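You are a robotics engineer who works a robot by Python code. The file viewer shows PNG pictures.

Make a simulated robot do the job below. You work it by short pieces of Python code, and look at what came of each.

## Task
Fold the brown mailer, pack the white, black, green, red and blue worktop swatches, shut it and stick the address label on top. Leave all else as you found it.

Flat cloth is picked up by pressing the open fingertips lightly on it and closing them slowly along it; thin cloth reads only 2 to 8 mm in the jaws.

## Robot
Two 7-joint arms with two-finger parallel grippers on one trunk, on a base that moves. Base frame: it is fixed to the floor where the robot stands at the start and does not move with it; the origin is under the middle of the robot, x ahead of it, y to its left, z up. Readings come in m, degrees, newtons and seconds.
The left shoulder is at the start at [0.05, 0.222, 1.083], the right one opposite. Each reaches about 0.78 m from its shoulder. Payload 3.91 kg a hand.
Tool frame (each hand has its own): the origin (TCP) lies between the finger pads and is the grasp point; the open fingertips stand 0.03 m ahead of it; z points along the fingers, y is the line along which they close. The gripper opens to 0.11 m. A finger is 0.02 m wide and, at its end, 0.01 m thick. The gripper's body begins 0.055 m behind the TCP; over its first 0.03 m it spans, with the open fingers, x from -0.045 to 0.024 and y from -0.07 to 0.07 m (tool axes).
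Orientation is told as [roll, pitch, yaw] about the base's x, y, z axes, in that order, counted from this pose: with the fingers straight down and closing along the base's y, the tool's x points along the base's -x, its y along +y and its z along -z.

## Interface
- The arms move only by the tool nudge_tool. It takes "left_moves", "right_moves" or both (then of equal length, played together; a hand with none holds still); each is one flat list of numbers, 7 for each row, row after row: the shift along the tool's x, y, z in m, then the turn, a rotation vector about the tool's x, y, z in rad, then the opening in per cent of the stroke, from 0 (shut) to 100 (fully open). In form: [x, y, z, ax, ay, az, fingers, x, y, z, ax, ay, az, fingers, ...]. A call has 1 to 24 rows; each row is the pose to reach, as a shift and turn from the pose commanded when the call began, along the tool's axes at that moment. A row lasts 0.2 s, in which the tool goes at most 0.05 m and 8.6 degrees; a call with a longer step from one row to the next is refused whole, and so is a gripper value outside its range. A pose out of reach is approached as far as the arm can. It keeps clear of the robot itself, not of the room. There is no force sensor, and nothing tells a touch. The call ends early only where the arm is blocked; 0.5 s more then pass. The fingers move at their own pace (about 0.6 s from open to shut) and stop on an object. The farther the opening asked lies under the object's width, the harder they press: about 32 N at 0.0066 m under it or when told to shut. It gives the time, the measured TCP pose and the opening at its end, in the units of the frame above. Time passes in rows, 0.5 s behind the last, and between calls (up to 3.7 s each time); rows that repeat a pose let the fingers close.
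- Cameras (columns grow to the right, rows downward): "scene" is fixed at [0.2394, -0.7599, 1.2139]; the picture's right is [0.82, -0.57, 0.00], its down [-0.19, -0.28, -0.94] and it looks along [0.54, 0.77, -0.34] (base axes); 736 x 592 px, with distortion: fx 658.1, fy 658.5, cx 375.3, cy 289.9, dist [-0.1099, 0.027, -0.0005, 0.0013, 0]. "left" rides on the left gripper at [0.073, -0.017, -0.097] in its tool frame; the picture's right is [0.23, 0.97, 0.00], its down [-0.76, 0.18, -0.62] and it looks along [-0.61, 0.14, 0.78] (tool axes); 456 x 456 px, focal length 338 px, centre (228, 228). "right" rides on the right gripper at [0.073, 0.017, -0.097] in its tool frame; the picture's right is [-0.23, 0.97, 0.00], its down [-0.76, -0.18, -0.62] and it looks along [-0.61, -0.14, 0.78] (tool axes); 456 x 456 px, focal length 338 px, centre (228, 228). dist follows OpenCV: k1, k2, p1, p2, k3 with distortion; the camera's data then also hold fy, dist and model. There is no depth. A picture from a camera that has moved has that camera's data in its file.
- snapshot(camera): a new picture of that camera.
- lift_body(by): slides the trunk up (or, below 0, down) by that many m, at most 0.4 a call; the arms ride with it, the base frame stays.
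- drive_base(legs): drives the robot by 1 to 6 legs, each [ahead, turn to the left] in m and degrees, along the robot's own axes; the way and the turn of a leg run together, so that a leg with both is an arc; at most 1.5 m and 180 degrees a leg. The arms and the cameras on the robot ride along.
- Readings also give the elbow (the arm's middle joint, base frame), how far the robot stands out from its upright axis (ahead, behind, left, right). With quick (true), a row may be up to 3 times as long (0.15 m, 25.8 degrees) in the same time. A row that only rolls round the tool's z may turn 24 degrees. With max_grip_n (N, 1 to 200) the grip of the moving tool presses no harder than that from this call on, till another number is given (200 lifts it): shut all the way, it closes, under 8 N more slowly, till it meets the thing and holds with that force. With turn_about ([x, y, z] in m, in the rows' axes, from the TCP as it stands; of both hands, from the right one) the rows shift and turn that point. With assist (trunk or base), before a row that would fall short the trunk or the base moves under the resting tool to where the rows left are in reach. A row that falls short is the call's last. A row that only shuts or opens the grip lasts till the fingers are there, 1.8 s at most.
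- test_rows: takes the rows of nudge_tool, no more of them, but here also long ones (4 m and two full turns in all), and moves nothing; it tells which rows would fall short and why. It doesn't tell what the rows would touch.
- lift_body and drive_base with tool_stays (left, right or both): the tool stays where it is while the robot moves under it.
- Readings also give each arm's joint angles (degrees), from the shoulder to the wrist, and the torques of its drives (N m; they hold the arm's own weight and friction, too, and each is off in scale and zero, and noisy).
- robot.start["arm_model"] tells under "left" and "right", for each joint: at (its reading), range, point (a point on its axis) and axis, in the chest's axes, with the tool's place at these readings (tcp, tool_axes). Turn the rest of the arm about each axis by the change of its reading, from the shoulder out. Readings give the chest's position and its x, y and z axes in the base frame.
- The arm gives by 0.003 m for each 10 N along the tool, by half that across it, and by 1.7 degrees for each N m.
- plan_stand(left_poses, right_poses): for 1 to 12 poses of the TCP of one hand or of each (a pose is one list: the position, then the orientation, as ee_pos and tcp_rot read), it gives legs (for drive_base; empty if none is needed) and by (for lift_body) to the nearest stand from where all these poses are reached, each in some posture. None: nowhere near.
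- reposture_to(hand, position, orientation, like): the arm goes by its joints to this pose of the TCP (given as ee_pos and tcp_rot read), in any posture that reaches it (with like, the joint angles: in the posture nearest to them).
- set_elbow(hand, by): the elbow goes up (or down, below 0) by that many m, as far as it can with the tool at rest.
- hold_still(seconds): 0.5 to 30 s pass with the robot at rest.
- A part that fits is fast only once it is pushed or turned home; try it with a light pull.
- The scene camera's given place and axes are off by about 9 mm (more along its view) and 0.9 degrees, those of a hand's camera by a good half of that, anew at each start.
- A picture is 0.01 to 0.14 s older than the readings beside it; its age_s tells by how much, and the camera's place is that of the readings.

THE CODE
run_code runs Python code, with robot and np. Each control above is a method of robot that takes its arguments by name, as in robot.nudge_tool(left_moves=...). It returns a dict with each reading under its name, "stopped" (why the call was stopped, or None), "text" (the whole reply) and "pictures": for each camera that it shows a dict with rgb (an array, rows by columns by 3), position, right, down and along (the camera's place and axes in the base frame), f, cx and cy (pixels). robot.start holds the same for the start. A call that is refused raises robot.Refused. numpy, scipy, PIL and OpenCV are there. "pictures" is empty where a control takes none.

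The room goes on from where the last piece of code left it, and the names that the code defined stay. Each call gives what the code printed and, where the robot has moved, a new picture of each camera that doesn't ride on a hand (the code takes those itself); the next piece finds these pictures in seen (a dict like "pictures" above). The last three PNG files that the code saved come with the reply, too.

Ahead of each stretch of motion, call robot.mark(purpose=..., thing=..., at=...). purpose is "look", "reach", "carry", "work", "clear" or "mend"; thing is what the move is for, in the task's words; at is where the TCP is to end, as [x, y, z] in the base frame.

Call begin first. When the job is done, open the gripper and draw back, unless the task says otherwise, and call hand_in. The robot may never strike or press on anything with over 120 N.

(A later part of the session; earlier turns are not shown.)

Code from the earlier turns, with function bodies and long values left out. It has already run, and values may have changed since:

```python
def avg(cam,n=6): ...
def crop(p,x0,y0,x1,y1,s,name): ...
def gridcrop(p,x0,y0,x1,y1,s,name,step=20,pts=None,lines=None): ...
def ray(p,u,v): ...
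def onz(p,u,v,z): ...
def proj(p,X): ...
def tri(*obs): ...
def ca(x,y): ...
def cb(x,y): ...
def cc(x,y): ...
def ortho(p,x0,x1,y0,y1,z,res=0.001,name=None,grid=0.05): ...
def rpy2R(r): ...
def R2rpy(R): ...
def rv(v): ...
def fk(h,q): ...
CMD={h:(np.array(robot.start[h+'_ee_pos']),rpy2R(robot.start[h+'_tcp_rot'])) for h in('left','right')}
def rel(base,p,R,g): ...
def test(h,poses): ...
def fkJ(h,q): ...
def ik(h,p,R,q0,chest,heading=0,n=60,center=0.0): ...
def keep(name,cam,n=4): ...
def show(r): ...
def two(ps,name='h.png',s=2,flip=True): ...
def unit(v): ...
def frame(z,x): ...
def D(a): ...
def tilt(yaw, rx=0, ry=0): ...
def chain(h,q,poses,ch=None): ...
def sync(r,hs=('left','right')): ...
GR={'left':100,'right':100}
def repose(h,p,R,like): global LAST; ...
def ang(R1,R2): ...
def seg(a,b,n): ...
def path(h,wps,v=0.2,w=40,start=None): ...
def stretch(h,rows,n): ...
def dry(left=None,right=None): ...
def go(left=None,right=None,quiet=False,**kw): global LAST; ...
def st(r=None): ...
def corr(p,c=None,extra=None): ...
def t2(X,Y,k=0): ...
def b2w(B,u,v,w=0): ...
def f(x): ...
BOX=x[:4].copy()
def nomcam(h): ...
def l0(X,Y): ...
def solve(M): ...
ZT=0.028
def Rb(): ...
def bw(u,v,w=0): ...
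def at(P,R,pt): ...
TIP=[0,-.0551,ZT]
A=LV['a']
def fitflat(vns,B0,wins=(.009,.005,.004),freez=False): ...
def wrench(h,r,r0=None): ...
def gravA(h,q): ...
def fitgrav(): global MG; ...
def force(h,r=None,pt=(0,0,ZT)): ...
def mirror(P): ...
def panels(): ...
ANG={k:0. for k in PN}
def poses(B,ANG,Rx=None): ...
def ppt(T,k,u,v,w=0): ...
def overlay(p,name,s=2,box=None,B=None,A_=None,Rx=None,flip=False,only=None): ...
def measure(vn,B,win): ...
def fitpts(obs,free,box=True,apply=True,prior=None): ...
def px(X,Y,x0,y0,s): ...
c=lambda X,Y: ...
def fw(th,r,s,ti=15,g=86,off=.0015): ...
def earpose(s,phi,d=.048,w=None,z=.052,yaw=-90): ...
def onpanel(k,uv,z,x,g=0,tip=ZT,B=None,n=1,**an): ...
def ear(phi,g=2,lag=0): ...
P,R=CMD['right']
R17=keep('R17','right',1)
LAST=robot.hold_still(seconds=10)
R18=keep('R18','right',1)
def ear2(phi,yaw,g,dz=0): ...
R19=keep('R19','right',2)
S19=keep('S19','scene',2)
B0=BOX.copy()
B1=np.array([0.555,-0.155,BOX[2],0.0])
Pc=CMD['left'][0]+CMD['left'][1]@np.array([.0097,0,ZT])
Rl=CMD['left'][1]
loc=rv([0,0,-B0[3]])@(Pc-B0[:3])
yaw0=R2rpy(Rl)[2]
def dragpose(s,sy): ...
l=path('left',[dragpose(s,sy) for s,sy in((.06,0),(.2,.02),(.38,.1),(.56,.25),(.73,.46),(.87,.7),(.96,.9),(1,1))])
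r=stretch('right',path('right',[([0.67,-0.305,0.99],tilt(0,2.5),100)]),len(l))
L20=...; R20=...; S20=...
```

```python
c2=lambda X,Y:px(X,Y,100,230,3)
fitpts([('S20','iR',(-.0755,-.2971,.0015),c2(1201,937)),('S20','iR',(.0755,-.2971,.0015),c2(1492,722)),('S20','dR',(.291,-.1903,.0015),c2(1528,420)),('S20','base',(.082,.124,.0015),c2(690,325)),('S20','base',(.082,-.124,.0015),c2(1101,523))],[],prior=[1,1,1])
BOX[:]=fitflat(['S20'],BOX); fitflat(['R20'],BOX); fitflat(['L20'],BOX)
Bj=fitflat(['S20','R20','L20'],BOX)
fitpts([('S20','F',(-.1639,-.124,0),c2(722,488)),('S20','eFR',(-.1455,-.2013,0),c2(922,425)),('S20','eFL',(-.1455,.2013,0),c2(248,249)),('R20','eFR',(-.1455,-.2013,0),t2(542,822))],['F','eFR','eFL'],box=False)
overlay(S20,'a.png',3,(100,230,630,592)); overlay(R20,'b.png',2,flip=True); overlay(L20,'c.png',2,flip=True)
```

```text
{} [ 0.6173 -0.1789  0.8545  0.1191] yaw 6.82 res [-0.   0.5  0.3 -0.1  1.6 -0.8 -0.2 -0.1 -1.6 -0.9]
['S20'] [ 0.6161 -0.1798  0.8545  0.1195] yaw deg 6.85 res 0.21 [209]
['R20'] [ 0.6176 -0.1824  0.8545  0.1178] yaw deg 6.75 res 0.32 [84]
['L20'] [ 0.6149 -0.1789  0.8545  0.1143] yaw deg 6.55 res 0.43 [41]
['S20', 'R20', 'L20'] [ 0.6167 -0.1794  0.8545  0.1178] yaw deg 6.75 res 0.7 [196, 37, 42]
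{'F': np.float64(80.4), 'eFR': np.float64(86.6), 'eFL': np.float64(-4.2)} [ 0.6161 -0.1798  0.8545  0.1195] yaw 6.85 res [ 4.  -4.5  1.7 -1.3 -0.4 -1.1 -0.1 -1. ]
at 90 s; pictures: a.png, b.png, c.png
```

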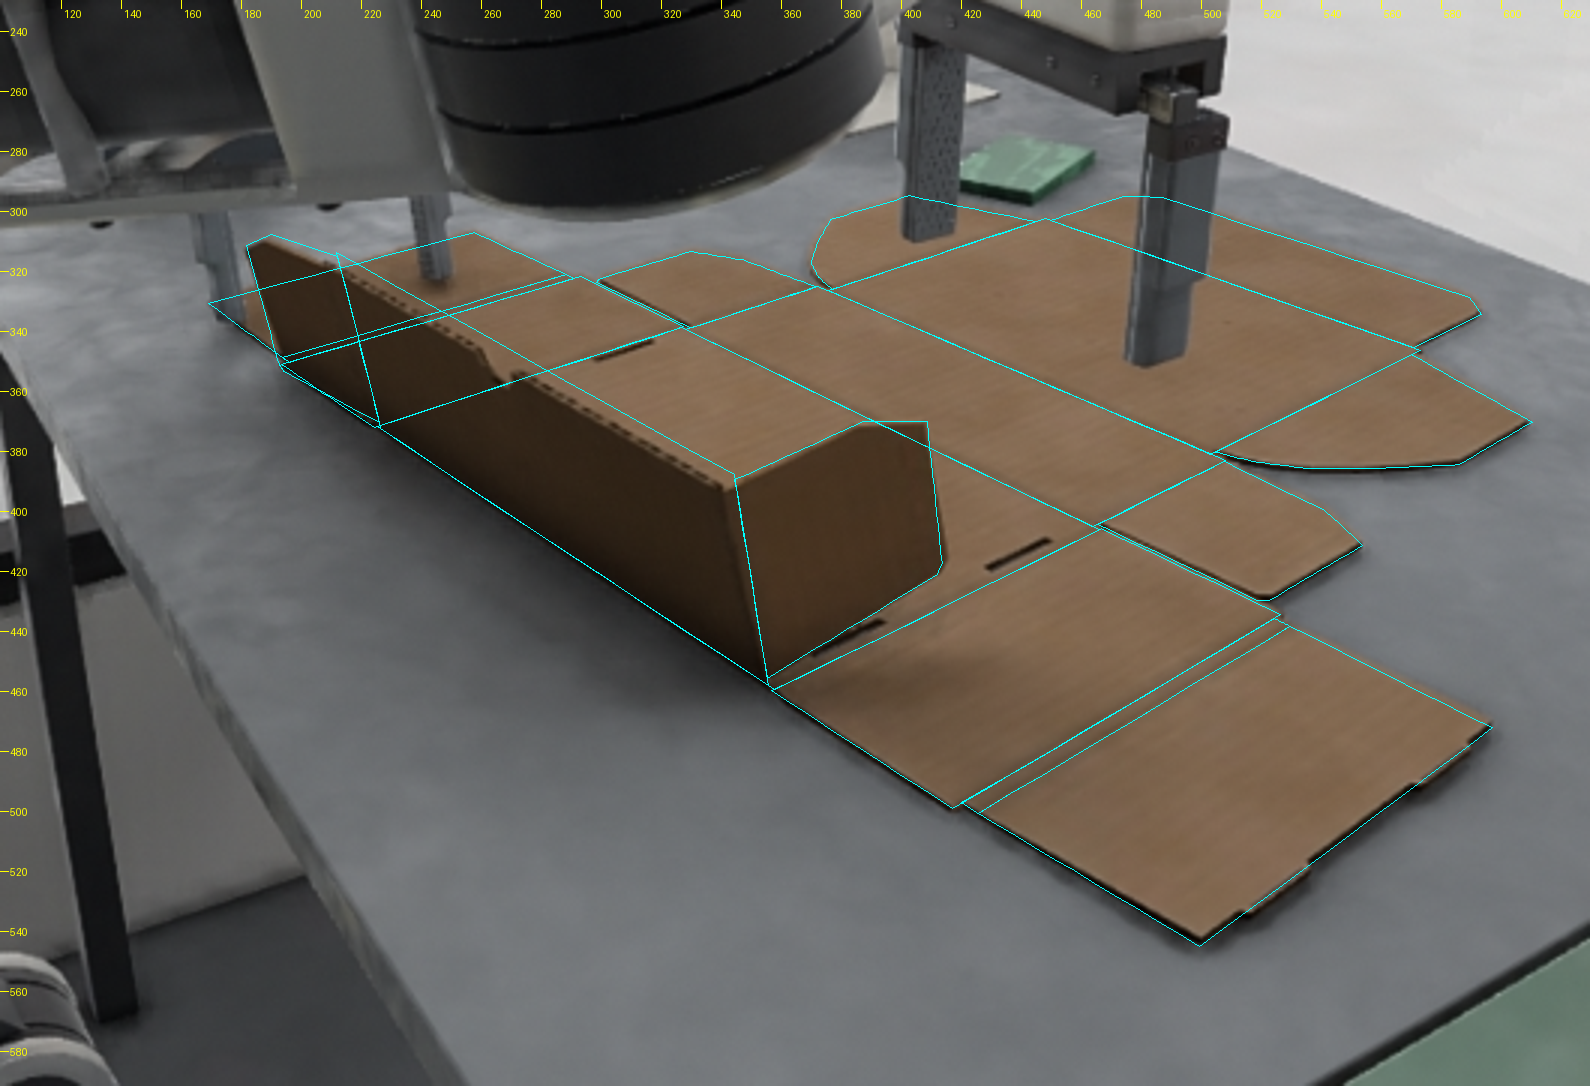

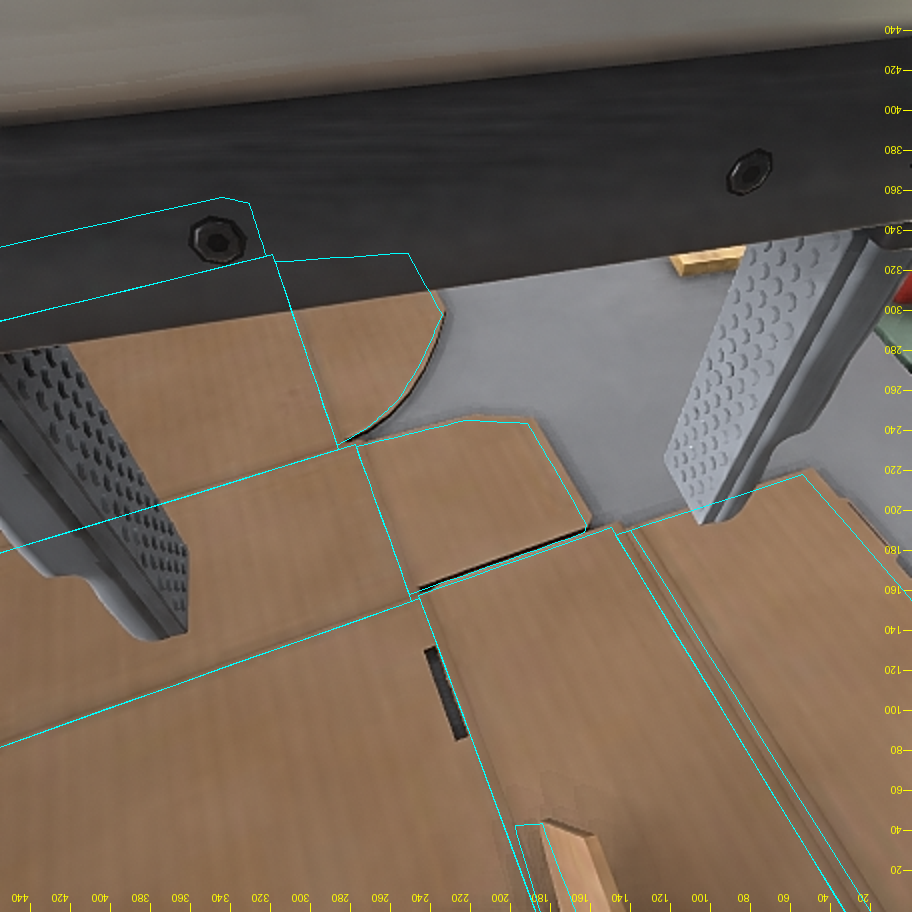

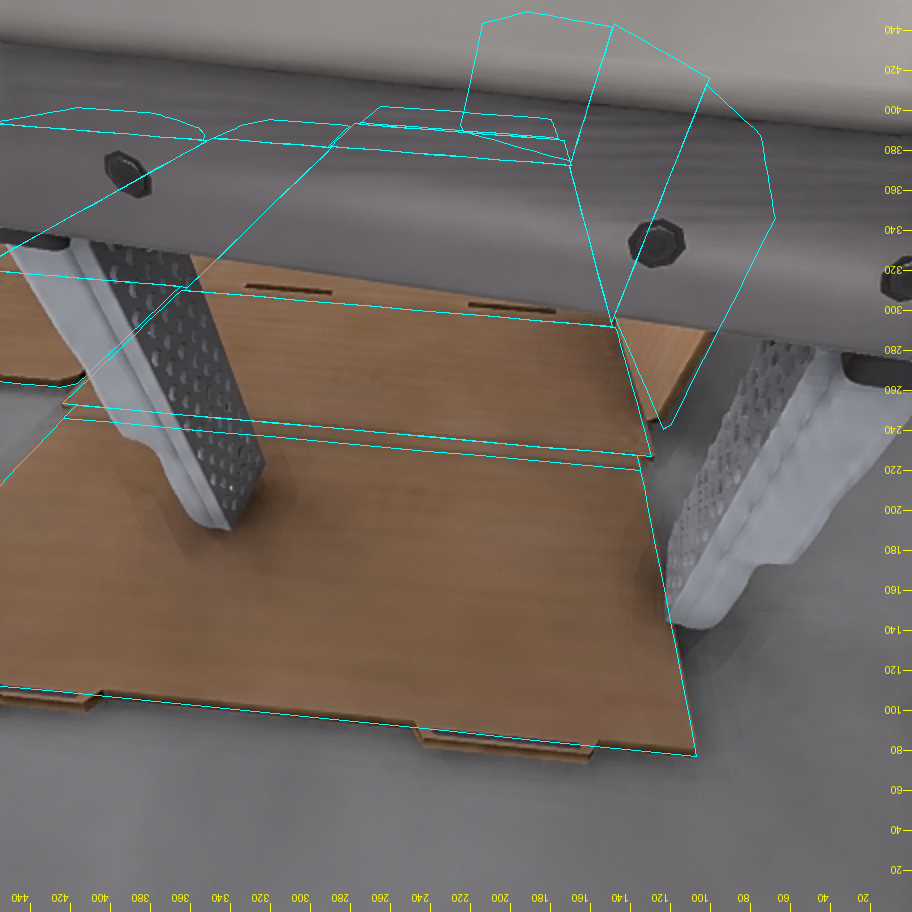

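```python
BOX[:]=[0.6174,-0.1822,0.8545,0.118]; ANG.update(F=78,eFL=0)
Rh=Rb()@tilt(-90,-20); Ph=at(bw(0.119,0.178,-0.0075),Rh,[.0097,0,ZT])
l=path('left',[(CMD['left'][0]+[0.003,-.003,.022],None,None,1),(Ph+[-.015,.01,.035],Rh,38,4),(Ph+[0,0,.011],None,None,1),(Ph,None,None,2)])
UE=.116; Rr=Rb()@tilt(0,2.5); Pr=at(bw(UE,-.2013-.005,-0.0033),Rr,TIP)
r=path('right',[(Pr+[0,0,.035],Rr,100,5),(Pr+[0,0,.008],None,None,1),(Pr,None,None,2)])
print(Rr@np.array([0,1,0]))
if 'short' not in dry(l,r):
    robot.mark(purpose='reach',thing='brown mailer',at=Pr.tolist())
    go(l,r); print(force('left'),force('right'))
    R21=keep('R21','right',2); L21=keep('L21','left',2); two([L21,R21])
```

```text
[-0.1176  0.9921  0.0436]
dry 8 rows: every row is in reach
left [0.715, 0.0084, 0.8844] [0.2, -20.4, -83.4] w 0.0416 err mm [ 0.4 -0.6  7.8] deg [-0.4 -0.2 -0.1] q [85, 20, -86, 77, 94, -72, -28] tq [10.63, 0.03, 2.21, -1.26, -0.44, -0.17, 0.14]
right [0.749, -0.3193, 0.8821] [2.1, -0.2, 6.8] w 0.1097 err mm [-1.5  0.7  0.5] deg [-0.4 -0.2  0. ] q [94, 44, -100, 66, -83, 84, -165] tq [11.76, -0.26, 4.63, -0.15, 0.3, 0.12, -0.04]
t 92.5 chest [0.1978, 0.0001, 1.0854]
[  1.9   1.6 -10.1] [-2.3  0.6 -2.9]
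at 93 s; pictures: scene, h.png
```

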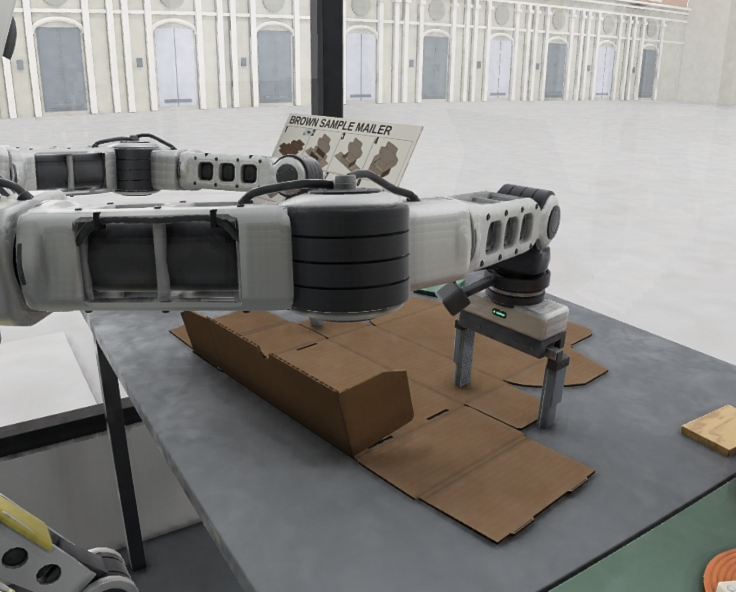

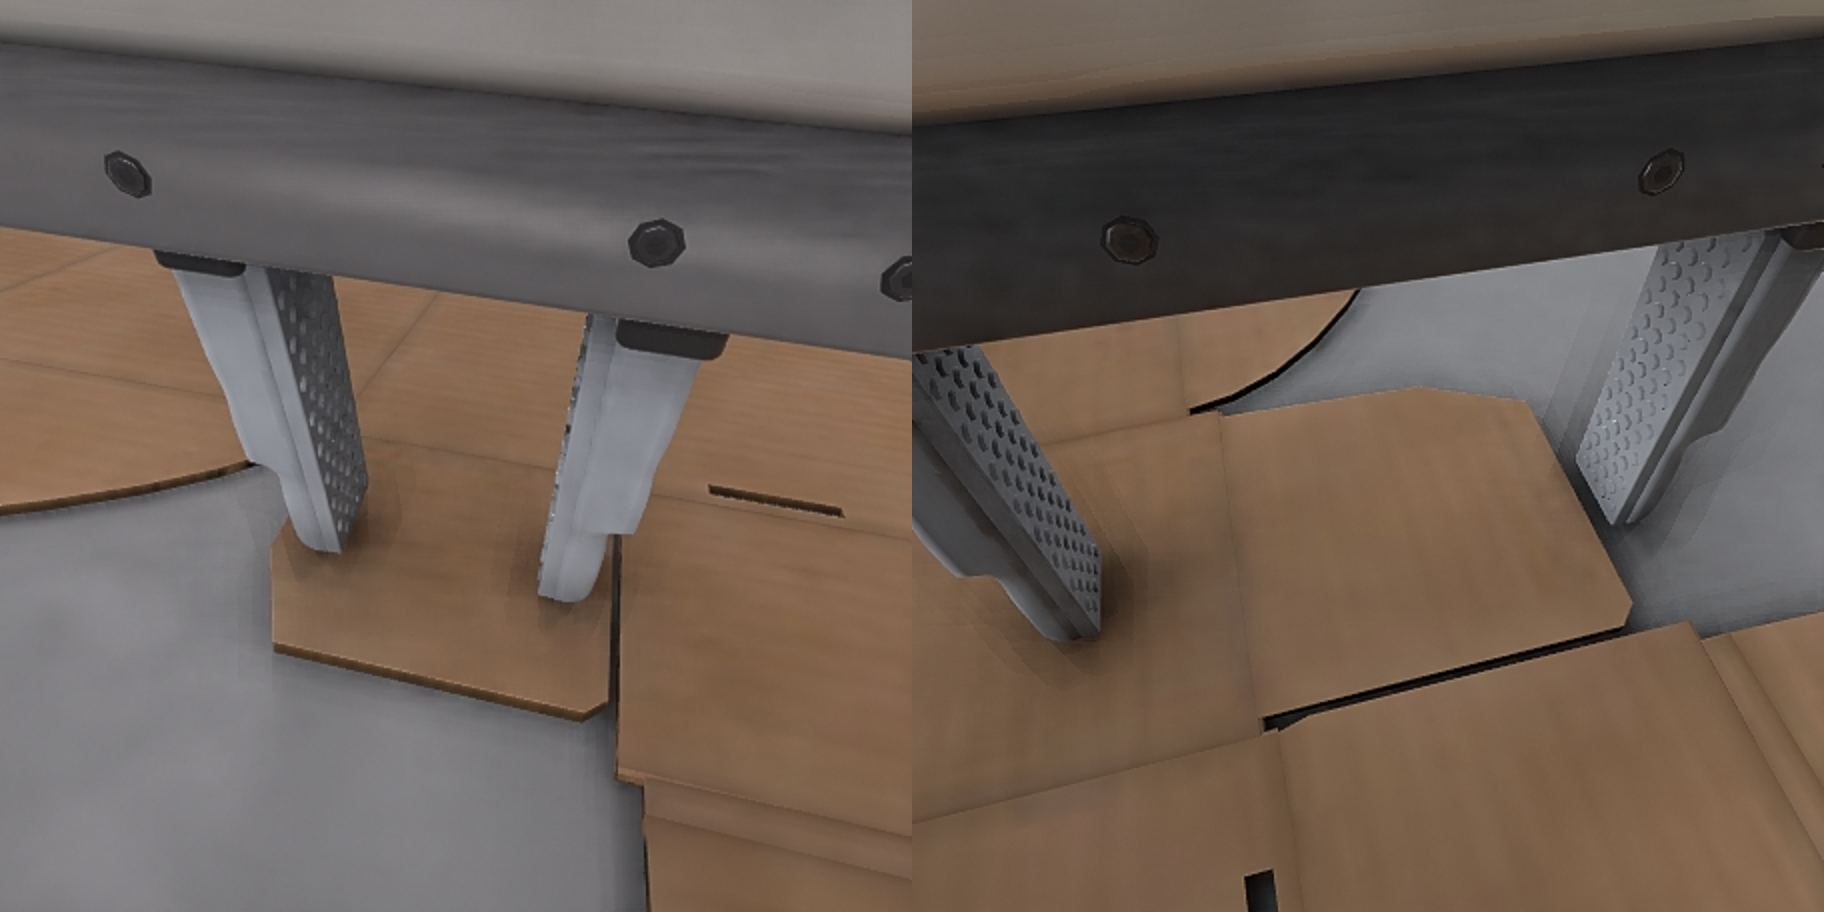

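```python
def flap(side,hv,th,r,ti,w,u,g,s=0,off=0.0,yaw=0):
    """pad tip of the outer finger on an arc about a crease along u at v=side*hv"""
    R=Rb()@tilt(yaw,-side*ti); t=D(th)
    P=bw(u,side*(hv+r*np.cos(t)+off*np.sin(t)),-0.003+r*np.sin(t)+(.0015-off*np.cos(t) if off else 0))
    return (at(P,R,[0,side*w/2,ZT-s]),R,g,1)
robot.mark(purpose='work',thing='brown mailer',at=flap(-1,.124,143,.062,14,.088,UE,80)[0].tolist())
go(right=path('right',[(None,None,80,1)]),max_grip_n=3); w=LAST['right_grip_width']; print(force('right'))
r0=.2063-(.1102-w)/2-.124; print('r0',r0)
if w>0.0895:
    r0=min(r0,.0745)
    a=[flap(-1,.124,th,r0-d,ti,w,UE,80) for th,d,ti in((4,.0005,3),(11,.001,5),(20,.0015,8),(31,.003,11),(44,.006,14),(58,.009,14))]
    b=[flap(-1,.124,th,.062,14,.088,UE,80,off=.0015) for th in(76,94,112,128,138,143)]
    r=path('right',a+b)
    if 'short' not in dry(right=r):
        go(right=r); print(force('left'),force('right',pt=(0,-.044,ZT)))
R22=keep('R22','right',1); S22=keep('S22','scene',1); ANG['eBR']=141
overlay(S22,'a.png',3,(100,230,630,592)); overlay(R22,'b.png',2,flip=True)
```

```text
left [0.715, 0.0086, 0.8844] [0.2, -20.3, -83.4] w 0.0416 err mm [ 0.4 -0.4  7.8] deg [-0.3 -0.2 -0.1] q [85, 20, -86, 77, 94, -72, -28] tq [10.73, -0.65, 1.76, -0.94, -0.4, -0.07, 0.14]
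right [0.7512, -0.3228, 0.882] [1.7, -0.1, 6.5] w 0.0935 err mm [ 0.7 -2.8  0.4] deg [-0.8 -0.2 -0.3] q [94, 44, -100, 66, -83, 84, -165] tq [11.98, -3.1, 5.36, 1.31, 1.45, -0.05, -0.06]
t 97.7 chest [0.1978, -0.0002, 1.0854]
[-3.4  5.9 -2.4]
r0 0.07395000000000002
dry 12 rows: every row is in reach
left [0.7148, 0.0094, 0.8834] [0.2, -20.3, -83.3] w 0.0416 err mm [0.2 0.4 6.8] deg [-0.3 -0.2  0. ] q [85, 20, -86, 77, 94, -72, -28] tq [10.74, -0.8, 2.07, -0.72, -0.41, 0.12, 0.15]
right [0.7369, -0.2054, 0.931] [13.9, 0.0, 6.9] w 0.0897 err mm [-0.3  2.3  1.7] deg [-0.1 -0.   0.1] q [96, 39, -94, 72, -73, 85, -154] tq [13.51, -0.44, 5.43, 0.04, 0.38, -0.01, -0.17]
t 100.9 chest [0.1978, 0.0002, 1.085]
[  2.2  -0.1 -10.9] [-1.9  0.1 -0.8]
at 101 s; pictures: scene, a.png, b.png
```

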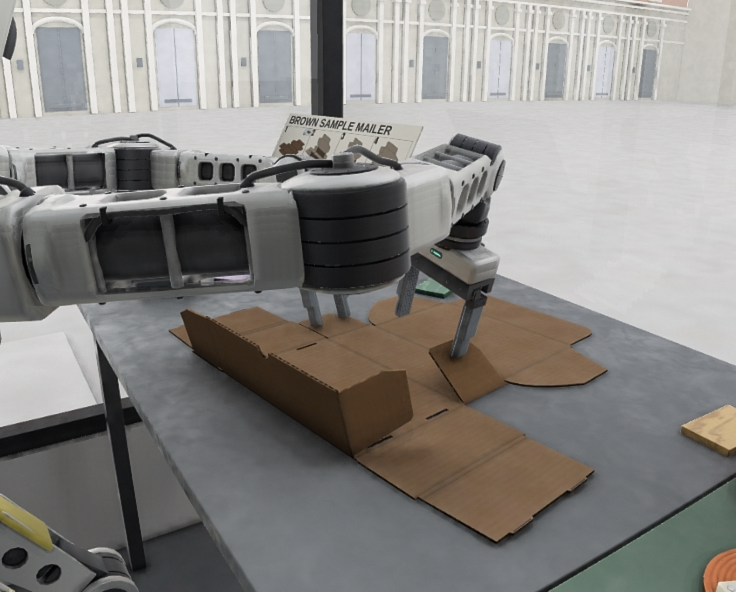

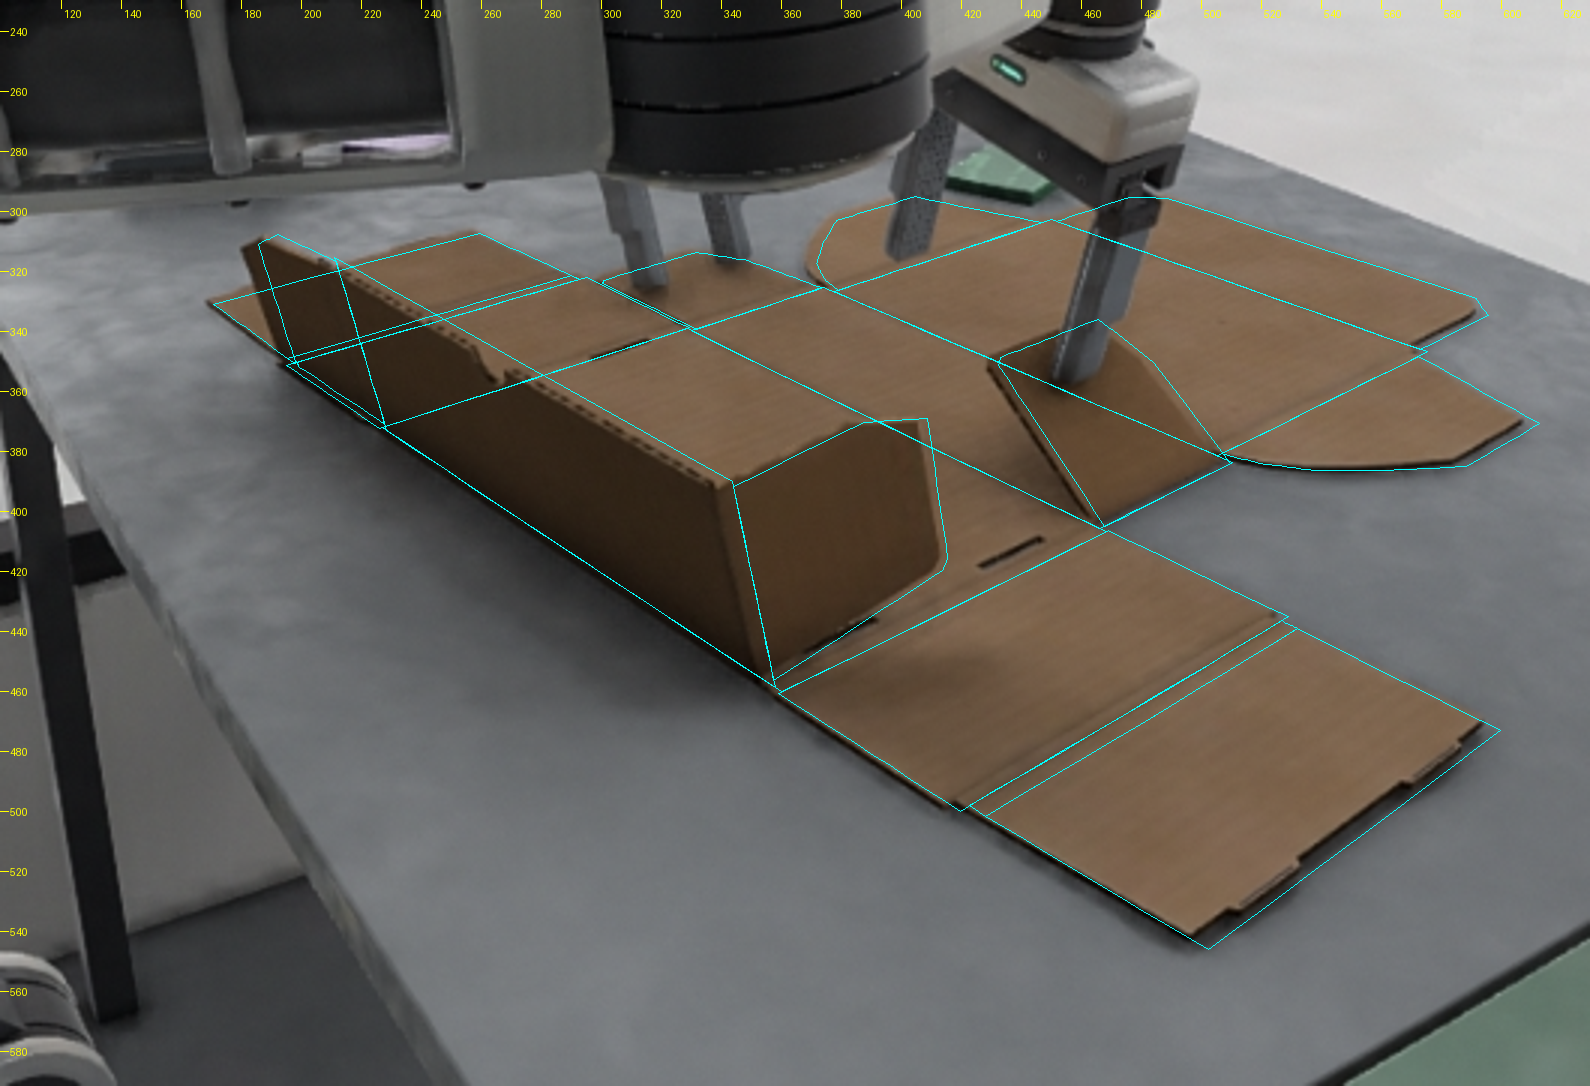

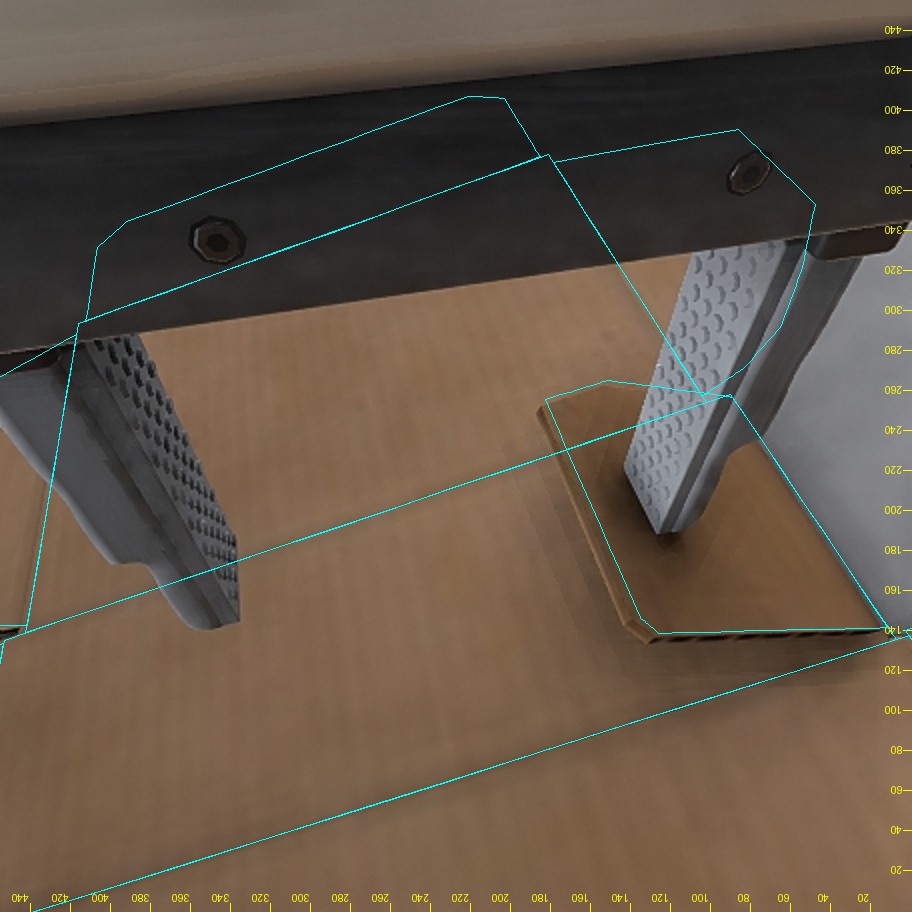

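```python
go(right=path('right',[flap(-1,.124,146,.062,14,.088,UE,80,off=.0015)]),quiet=True); print(force('right'))
LAST=robot.hold_still(seconds=7)
r=path('right',[flap(-1,.124,th,rr,ti,.088,UE,80,off=.0015) for th,rr,ti in((125,.062,12),(102,.062,8),(78,.062,3),(62,.066,0))])
go(right=r); R23=keep('R23','right',2); S23=keep('S23','scene',2); ANG['eBR']=90
BOX[:]=fitflat(['S23'],BOX); BOX[:2]+=[.001,-.0015]
overlay(S23,'a.png',3,(100,230,630,592)); overlay(R23,'b.png',2,flip=True)
def eargrip(side,wall,p,d,beta,g=0,n=1):
    """hand on a back ear; beta: angle of the hand from the ear's length (+d) toward the wall's top (+p)"""
    k='eB'+('L' if side>0 else 'R'); b=D(beta)
    z=[-np.sin(b),-side*np.cos(b),0]; x=[-np.cos(b),side*np.sin(b),0]
    return onpanel(k,(A+p,side*(.124+d)),z,x,g,n=n,**{'B':None},**{k:90}) if wall is None else onpanel2(k,(A+p,side*(.124+d)),z,x,g,n,{'B':wall,k:90})
def onpanel2(k,uv,z,x,g,n,an,tip=ZT):
    T=poses(BOX,{**ANG,**an}); R=T[k][0]@frame(z,x); return (at(ppt(T,k,*uv),R,[0,0,tip]),R,g,n)
chain('right',LAST['right_joint angles'],[eargrip(-1,wl,.036,.02,10)[:2] for wl in(0,15,30,48)])
chain('left',[85,20,-86,77,94,-72,60],[eargrip(1,wl,.046,.036,62)[:2] for wl in(48,60,75,90)]);
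```

```text
[-2.   0.9 -1.1]
left [0.7148, 0.0094, 0.8834] [0.2, -20.2, -83.4] w 0.0416 err mm [0.2 0.4 6.8] deg [-0.2 -0.2 -0.1] q [85, 20, -86, 77, 94, -72, -28] tq [10.47, -0.94, 2.02, -0.95, -0.37, 0.1, 0.19]
right [0.7458, -0.2795, 0.9379] [0.2, -0.1, 6.8] w 0.0889 err mm [-0.   0.6 -0.7] deg [ 0.2 -0.1  0. ] q [100, 41, -98, 70, -82, 91, -158] tq [13.89, -1.04, 5.54, -0.28, 0.15, 0.13, -0.1]
t 110.6 chest [0.1978, 0.0002, 1.085]
['S23'] [ 0.6149 -0.1773  0.8545  0.1178] yaw deg 6.75 res 0.22 [181]
   [ 0.7512 -0.2877  0.9005] [ 0. 10.  7.] [  95.   33. -100.   54.  -80.   96. -166.] 0.0 0 elbow [ 0.5078 -0.3666  1.1015]
   [ 0.7376 -0.2893  0.9095] [ 0. -5.  7.] [  96.   47.  -96.   79.  -88.   84. -155.] 0.0 0 elbow [ 0.4652 -0.4247  1.1024]
   [ 0.7222 -0.2911  0.9146] [  0. -20.   7.] [  95.   58.  -95.   97.  -99.   72. -146.] 0.0 0 elbow [ 0.4209 -0.4639  1.096 ]
   [ 0.7027 -0.2934  0.9152] [  0. -38.   7.] [  90.   70.  -93.  115. -118.   58. -134.] 0.0 0 elbow [ 0.3675 -0.4945  1.0815]
   [ 0.6922 -0.0449  0.9384] [-0. 14.  7.] [ 97.  -6. -96.  44. 112. -98.  58.] 0.0 0 elbow [0.5395 0.1703 1.1175]
   [ 0.6744 -0.047   0.9388] [-0.  2.  7.] [100.   1. -97.  66. 104. -89.  72.] 0.0 0 elbow [0.5414 0.2065 1.1342]
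   [ 0.6526 -0.0495  0.934 ] [ -0. -13.   7.] [103.   4. -99.  85.  91. -83.  88.] 0.0 0 elbow [0.5392 0.2238 1.1476]
   [ 0.6327 -0.0519  0.9237] [  0. -28.   7.] [ 104.    3. -102.   99.   75.  -83.  104.] 0.0 0 elbow [0.5383 0.22   1.1513]
at 111 s; pictures: scene, a.png, b.png
```

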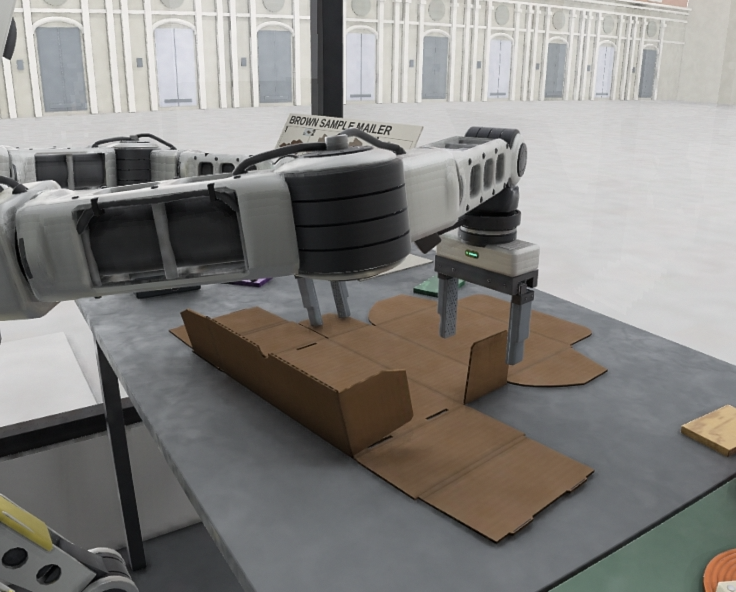

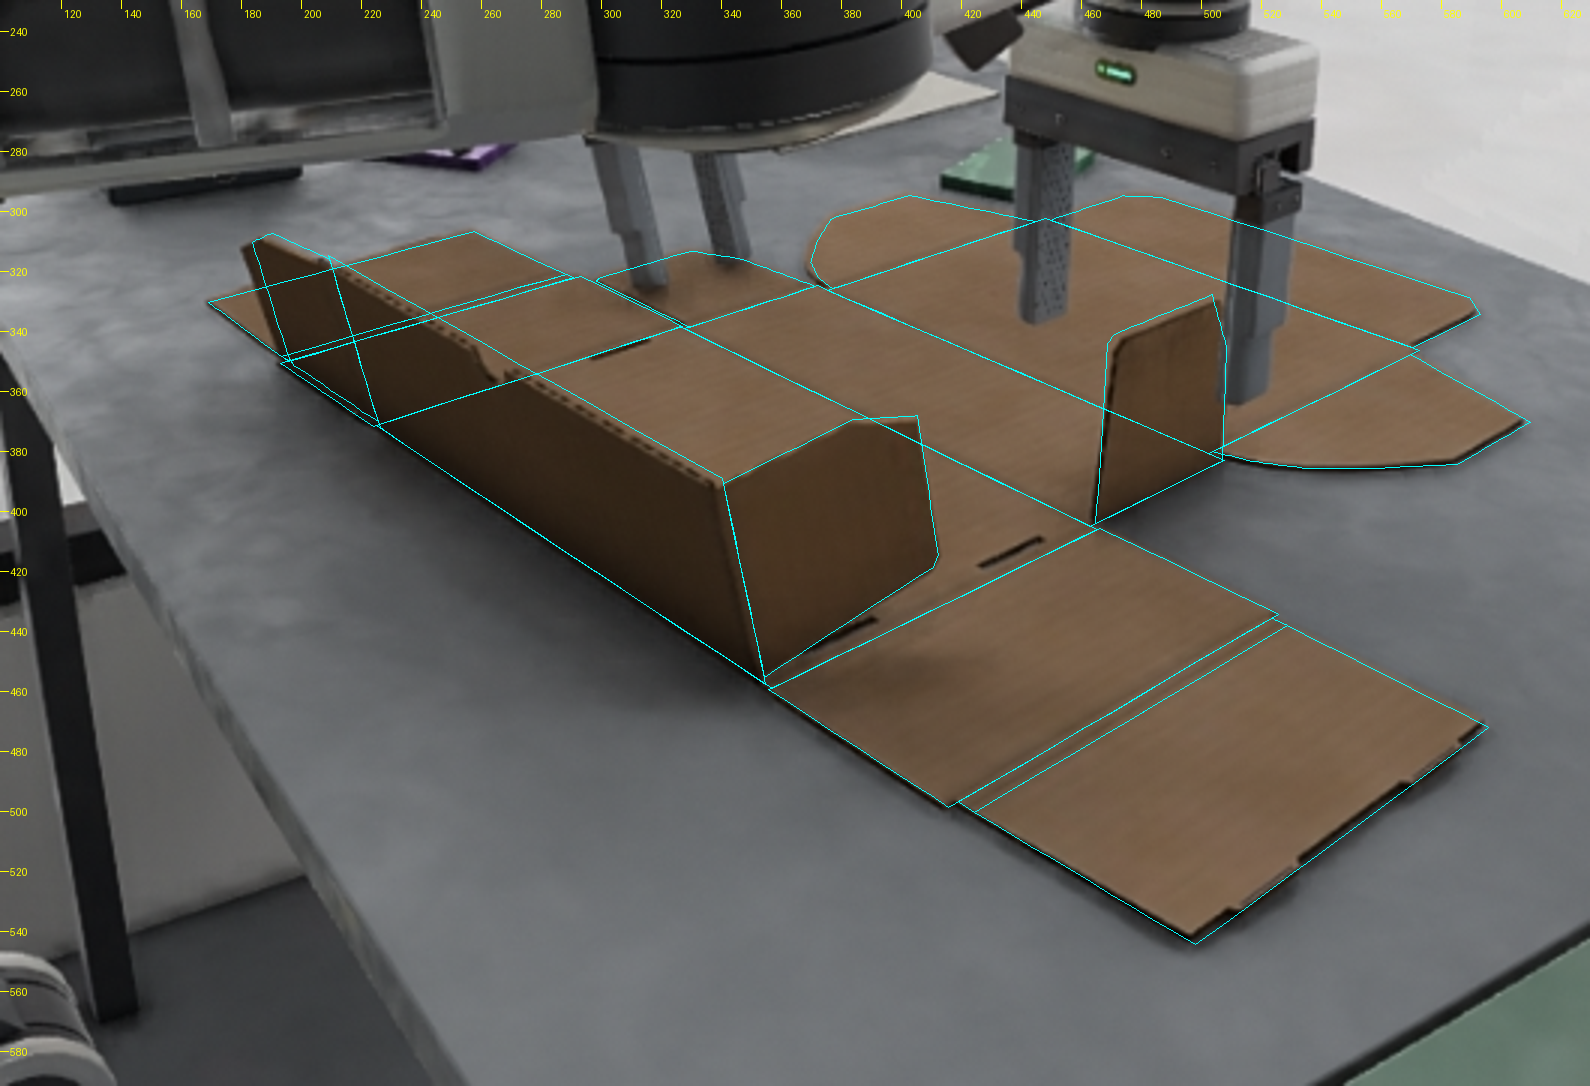

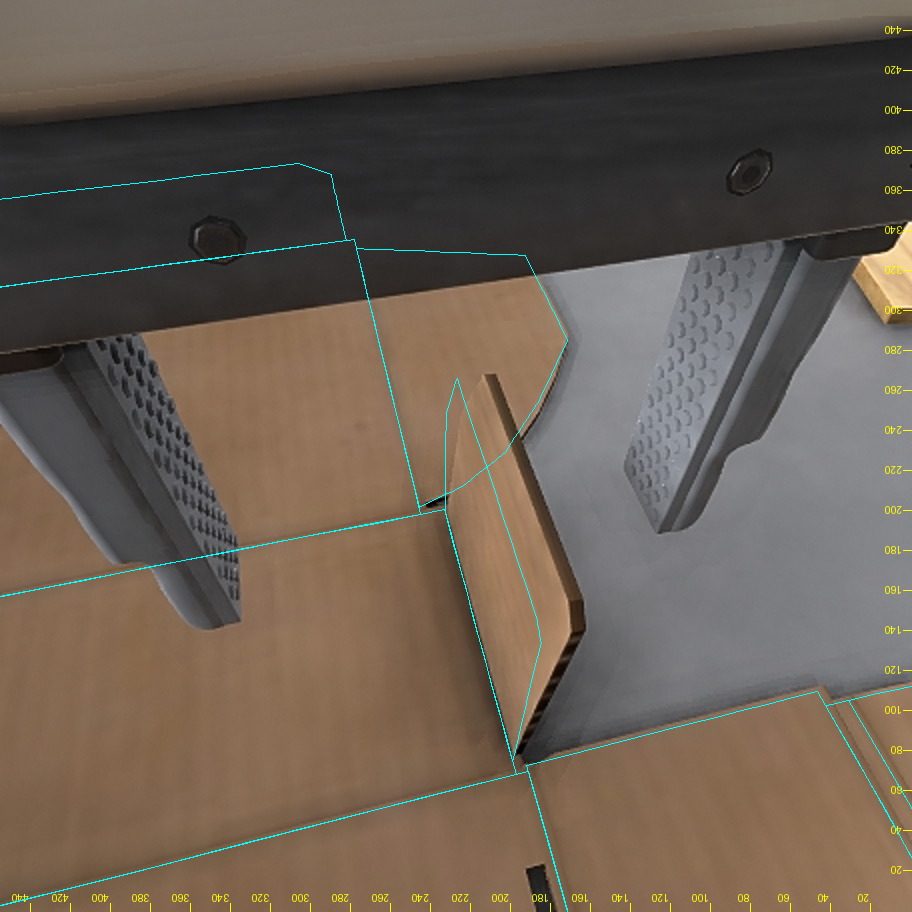

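```python
pg=eargrip(-1,0,.036,.02,10); 
r=path('right',[(pg[0]+Rb()@np.array([0,-.002,.012]),pg[1],45,2),(pg[0],None,25,1),(None,None,0,1),(pg[0]-[0,0,.003],None,0,1)])
ANG['F']=76.5; ANG['eBR']=90
def earL(phi,F,g=2): return onpanel2('eFL',(-.131,.170),[1,0,0],[0,1,0],g,1,{'F':F,'eFL':phi})
p0=earL(-2,77,35)
l=path('left',[(CMD['left'][0]+[-.005,0,.05],None,None,2),(p0[0]+[.04,0.005,.062],p0[1],38,4),(p0[0]-p0[1][:,2]*.045,None,35,1)])
if 'short' not in dry(right=r) and 'short' not in dry(l):
    robot.mark(purpose='reach',thing='brown mailer',at=pg[0].tolist())
    go(right=r,max_grip_n=200); print(force('right'))
    robot.mark(purpose='reach',thing='brown mailer',at=p0[0].tolist())
    go(l); L24=keep('L24','left',2); S24=keep('S24','scene',2)
    BOX[:]=fitflat(['S24'],BOX); BOX[:2]+=[.0005,-.0005]
    overlay(S24,'a.png',3,(100,230,630,592)); overlay(L24,'b.png',2,flip=True)
```

```text
dry 5 rows: every row is in reach
dry 8 rows: every row is in reach
left [0.7148, 0.0096, 0.8834] [0.3, -20.2, -83.4] w 0.0416 err mm [0.2 0.6 6.8] deg [-0.2 -0.3 -0.1] q [85, 20, -86, 77, 94, -72, -28] tq [10.04, -1.4, 2.5, -1.05, -0.26, 0.18, 0.11]
right [0.7512, -0.2889, 0.8992] [-0.3, 10.0, 6.7] w 0.0023 err mm [-0.  -1.2  1.7] deg [-0.3 -0.   0. ] q [95, 33, -100, 55, -80, 96, -166] tq [12.32, -2.38, 4.49, -0.27, 0.53, -0.34, -0.24]
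t 112.4 chest [0.1974, 0.0002, 1.0851]
[-0.4  2.7 -4.5]
left [0.4844, -0.0205, 0.9719] [13.2, -0.5, -81.0] w 0.0387 err mm [-2.3  2.4 -0.9] deg [-0.  -0.2  0.3] q [107, 8, -87, 121, 96, -92, 31] tq [10.2, 1.1, 5.01, -2.04, -0.05, -0.01, 0.18]
right [0.7513, -0.2883, 0.9009] [-0.2, 10.0, 6.8] w 0.0023 err mm [ 0.1 -0.6  3.4] deg [-0.2 -0.   0.1] q [95, 33, -100, 54, -80, 96, -166] tq [12.4, -1.57, 4.04, 0.28, 0.42, -0.31, -0.16]
t 114.5 chest [0.1993, -0.0008, 1.0818]
['S24'] [ 0.6154 -0.1766  0.8545  0.1197] yaw deg 6.86 res 0.21 [189]
at 114 s; pictures: scene, a.png, b.png
```

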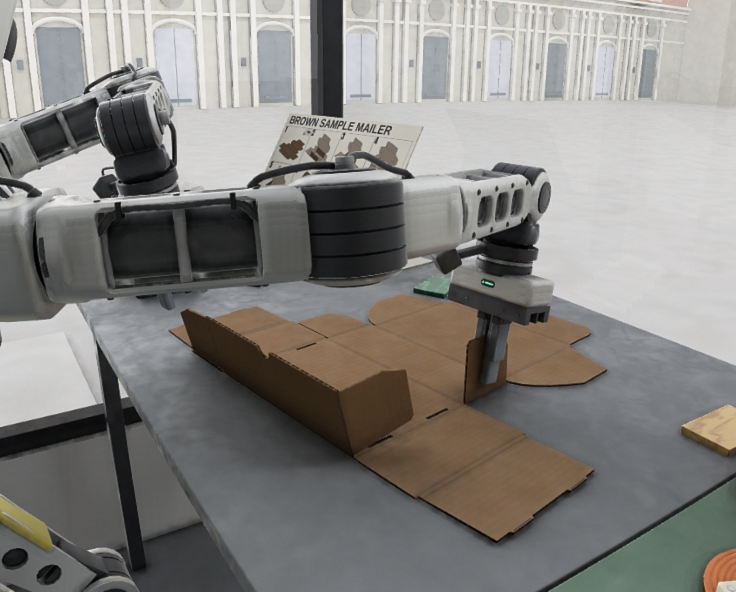

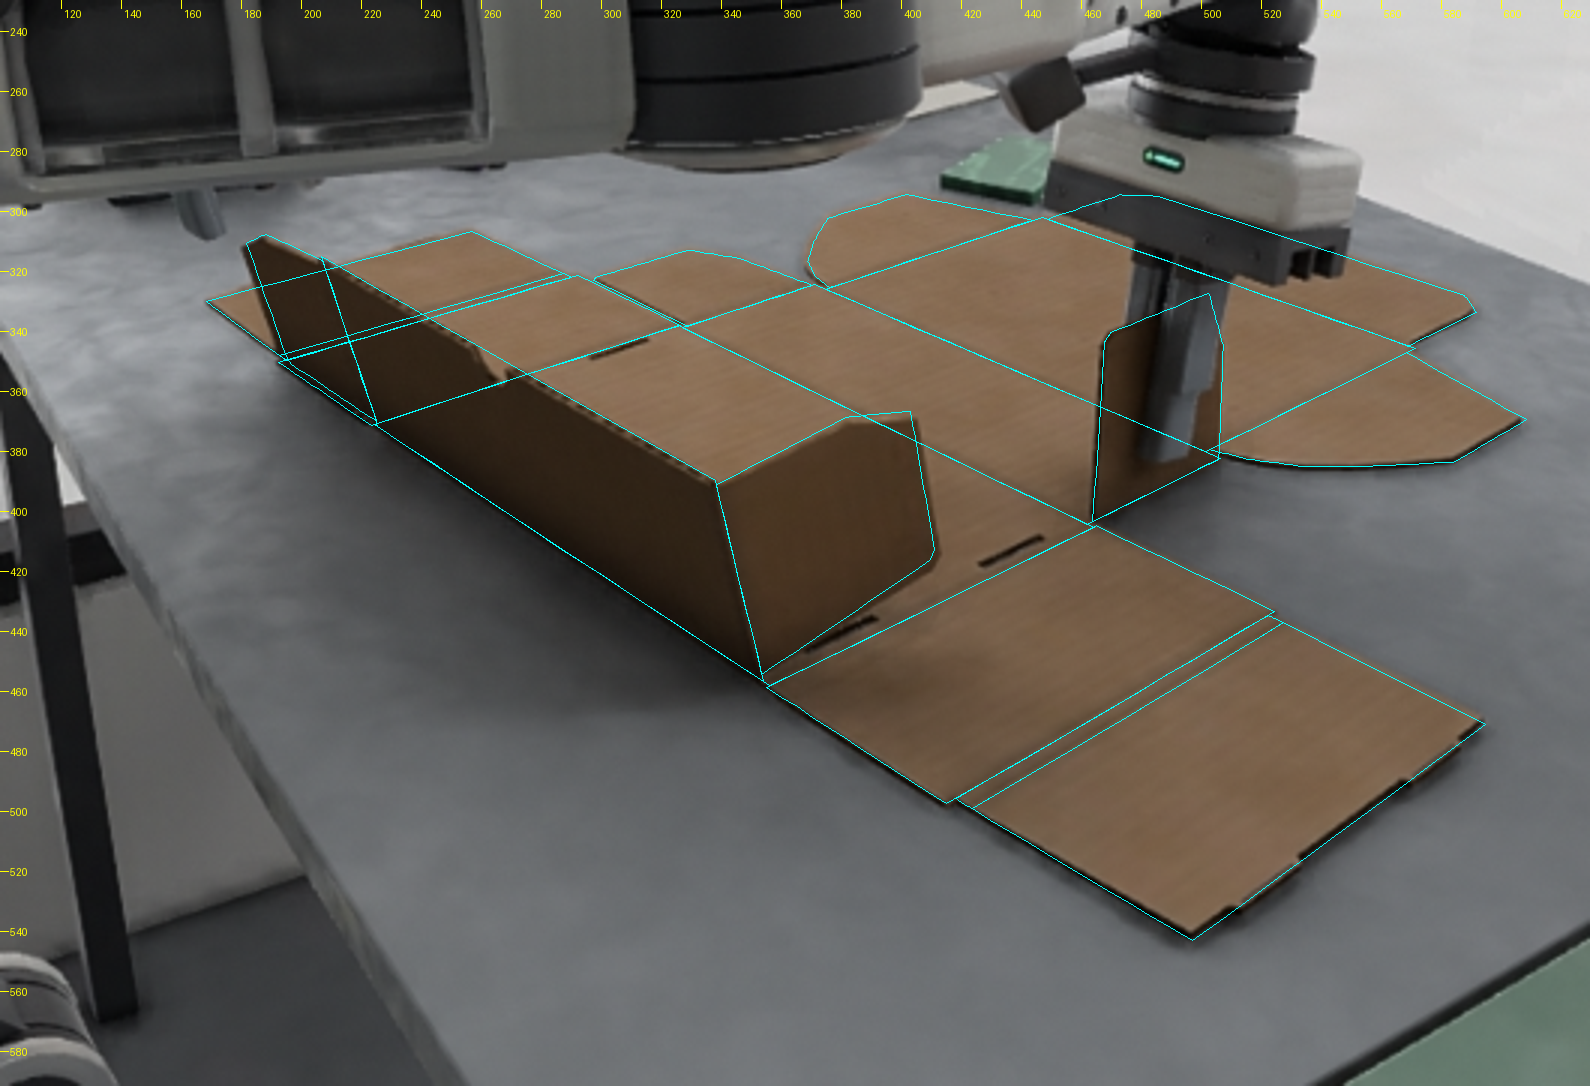

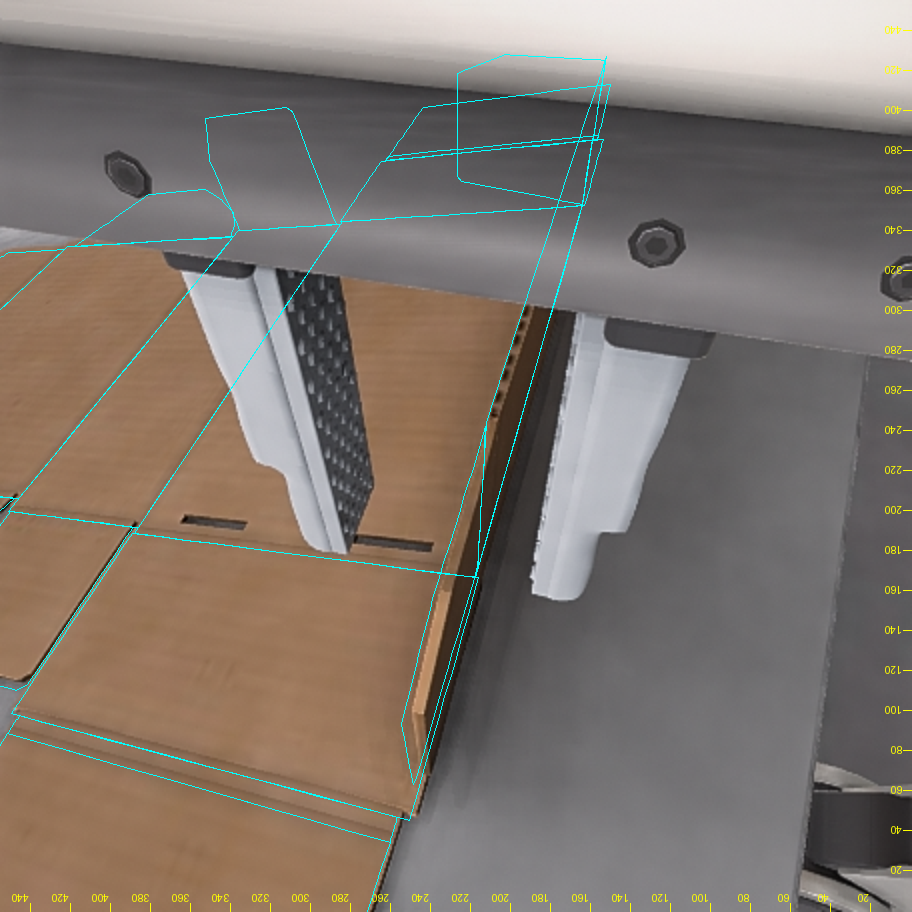

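```python
p0=earL(-2,77,20)
app=path('left',[(p0[0]-p0[1][:,2]*.018,p0[1],30,1),p0,(None,None,2,1)])
fs=np.linspace(6,146,19)
sw=path('left',[earL(f,77+13*min(1,(i+1)/7)) for i,f in enumerate(fs)],start=app[-1])
print(len(sw))
if 'short' not in dry(app+sw):
    go(app,quiet=True)
    robot.mark(purpose='work',thing='brown mailer',at=sw[-1][0].tolist())
    go(sw); print(force('left'))
    L25=keep('L25','left',1); S25=keep('S25','scene',1)
    ANG.update(F=90,eFL=146); overlay(S25,'a.png',3,(100,230,630,592)); overlay(L25,'b.png',2,flip=True)
```

```text
19
dry 22 rows: every row is in reach
left [0.5516, -0.0989, 0.9311] [-0.2, 0.2, 130.8] w 0.0032 err mm [ 0.5 -0.6 -0.2] deg [-0.  -0.3 -0.1] q [95, -3, -88, 90, 95, -92, -137] tq [11.42, 0.08, 4.77, -1.04, 0.24, -0.26, 0.08]
right [0.7516, -0.2868, 0.9005] [0.0, 9.9, 6.7] w 0.0023 err mm [0.4 0.9 3. ] deg [ 0.  -0.1 -0. ] q [96, 33, -102, 54, -78, 95, -166] tq [12.46, -0.73, 3.62, -0.26, 0.09, -0.34, -0.18]
t 119.8 chest [0.1986, 0.0008, 1.0821]
[ 0.3  0.2 -1.8]
at 120 s; pictures: scene, a.png, b.png
```

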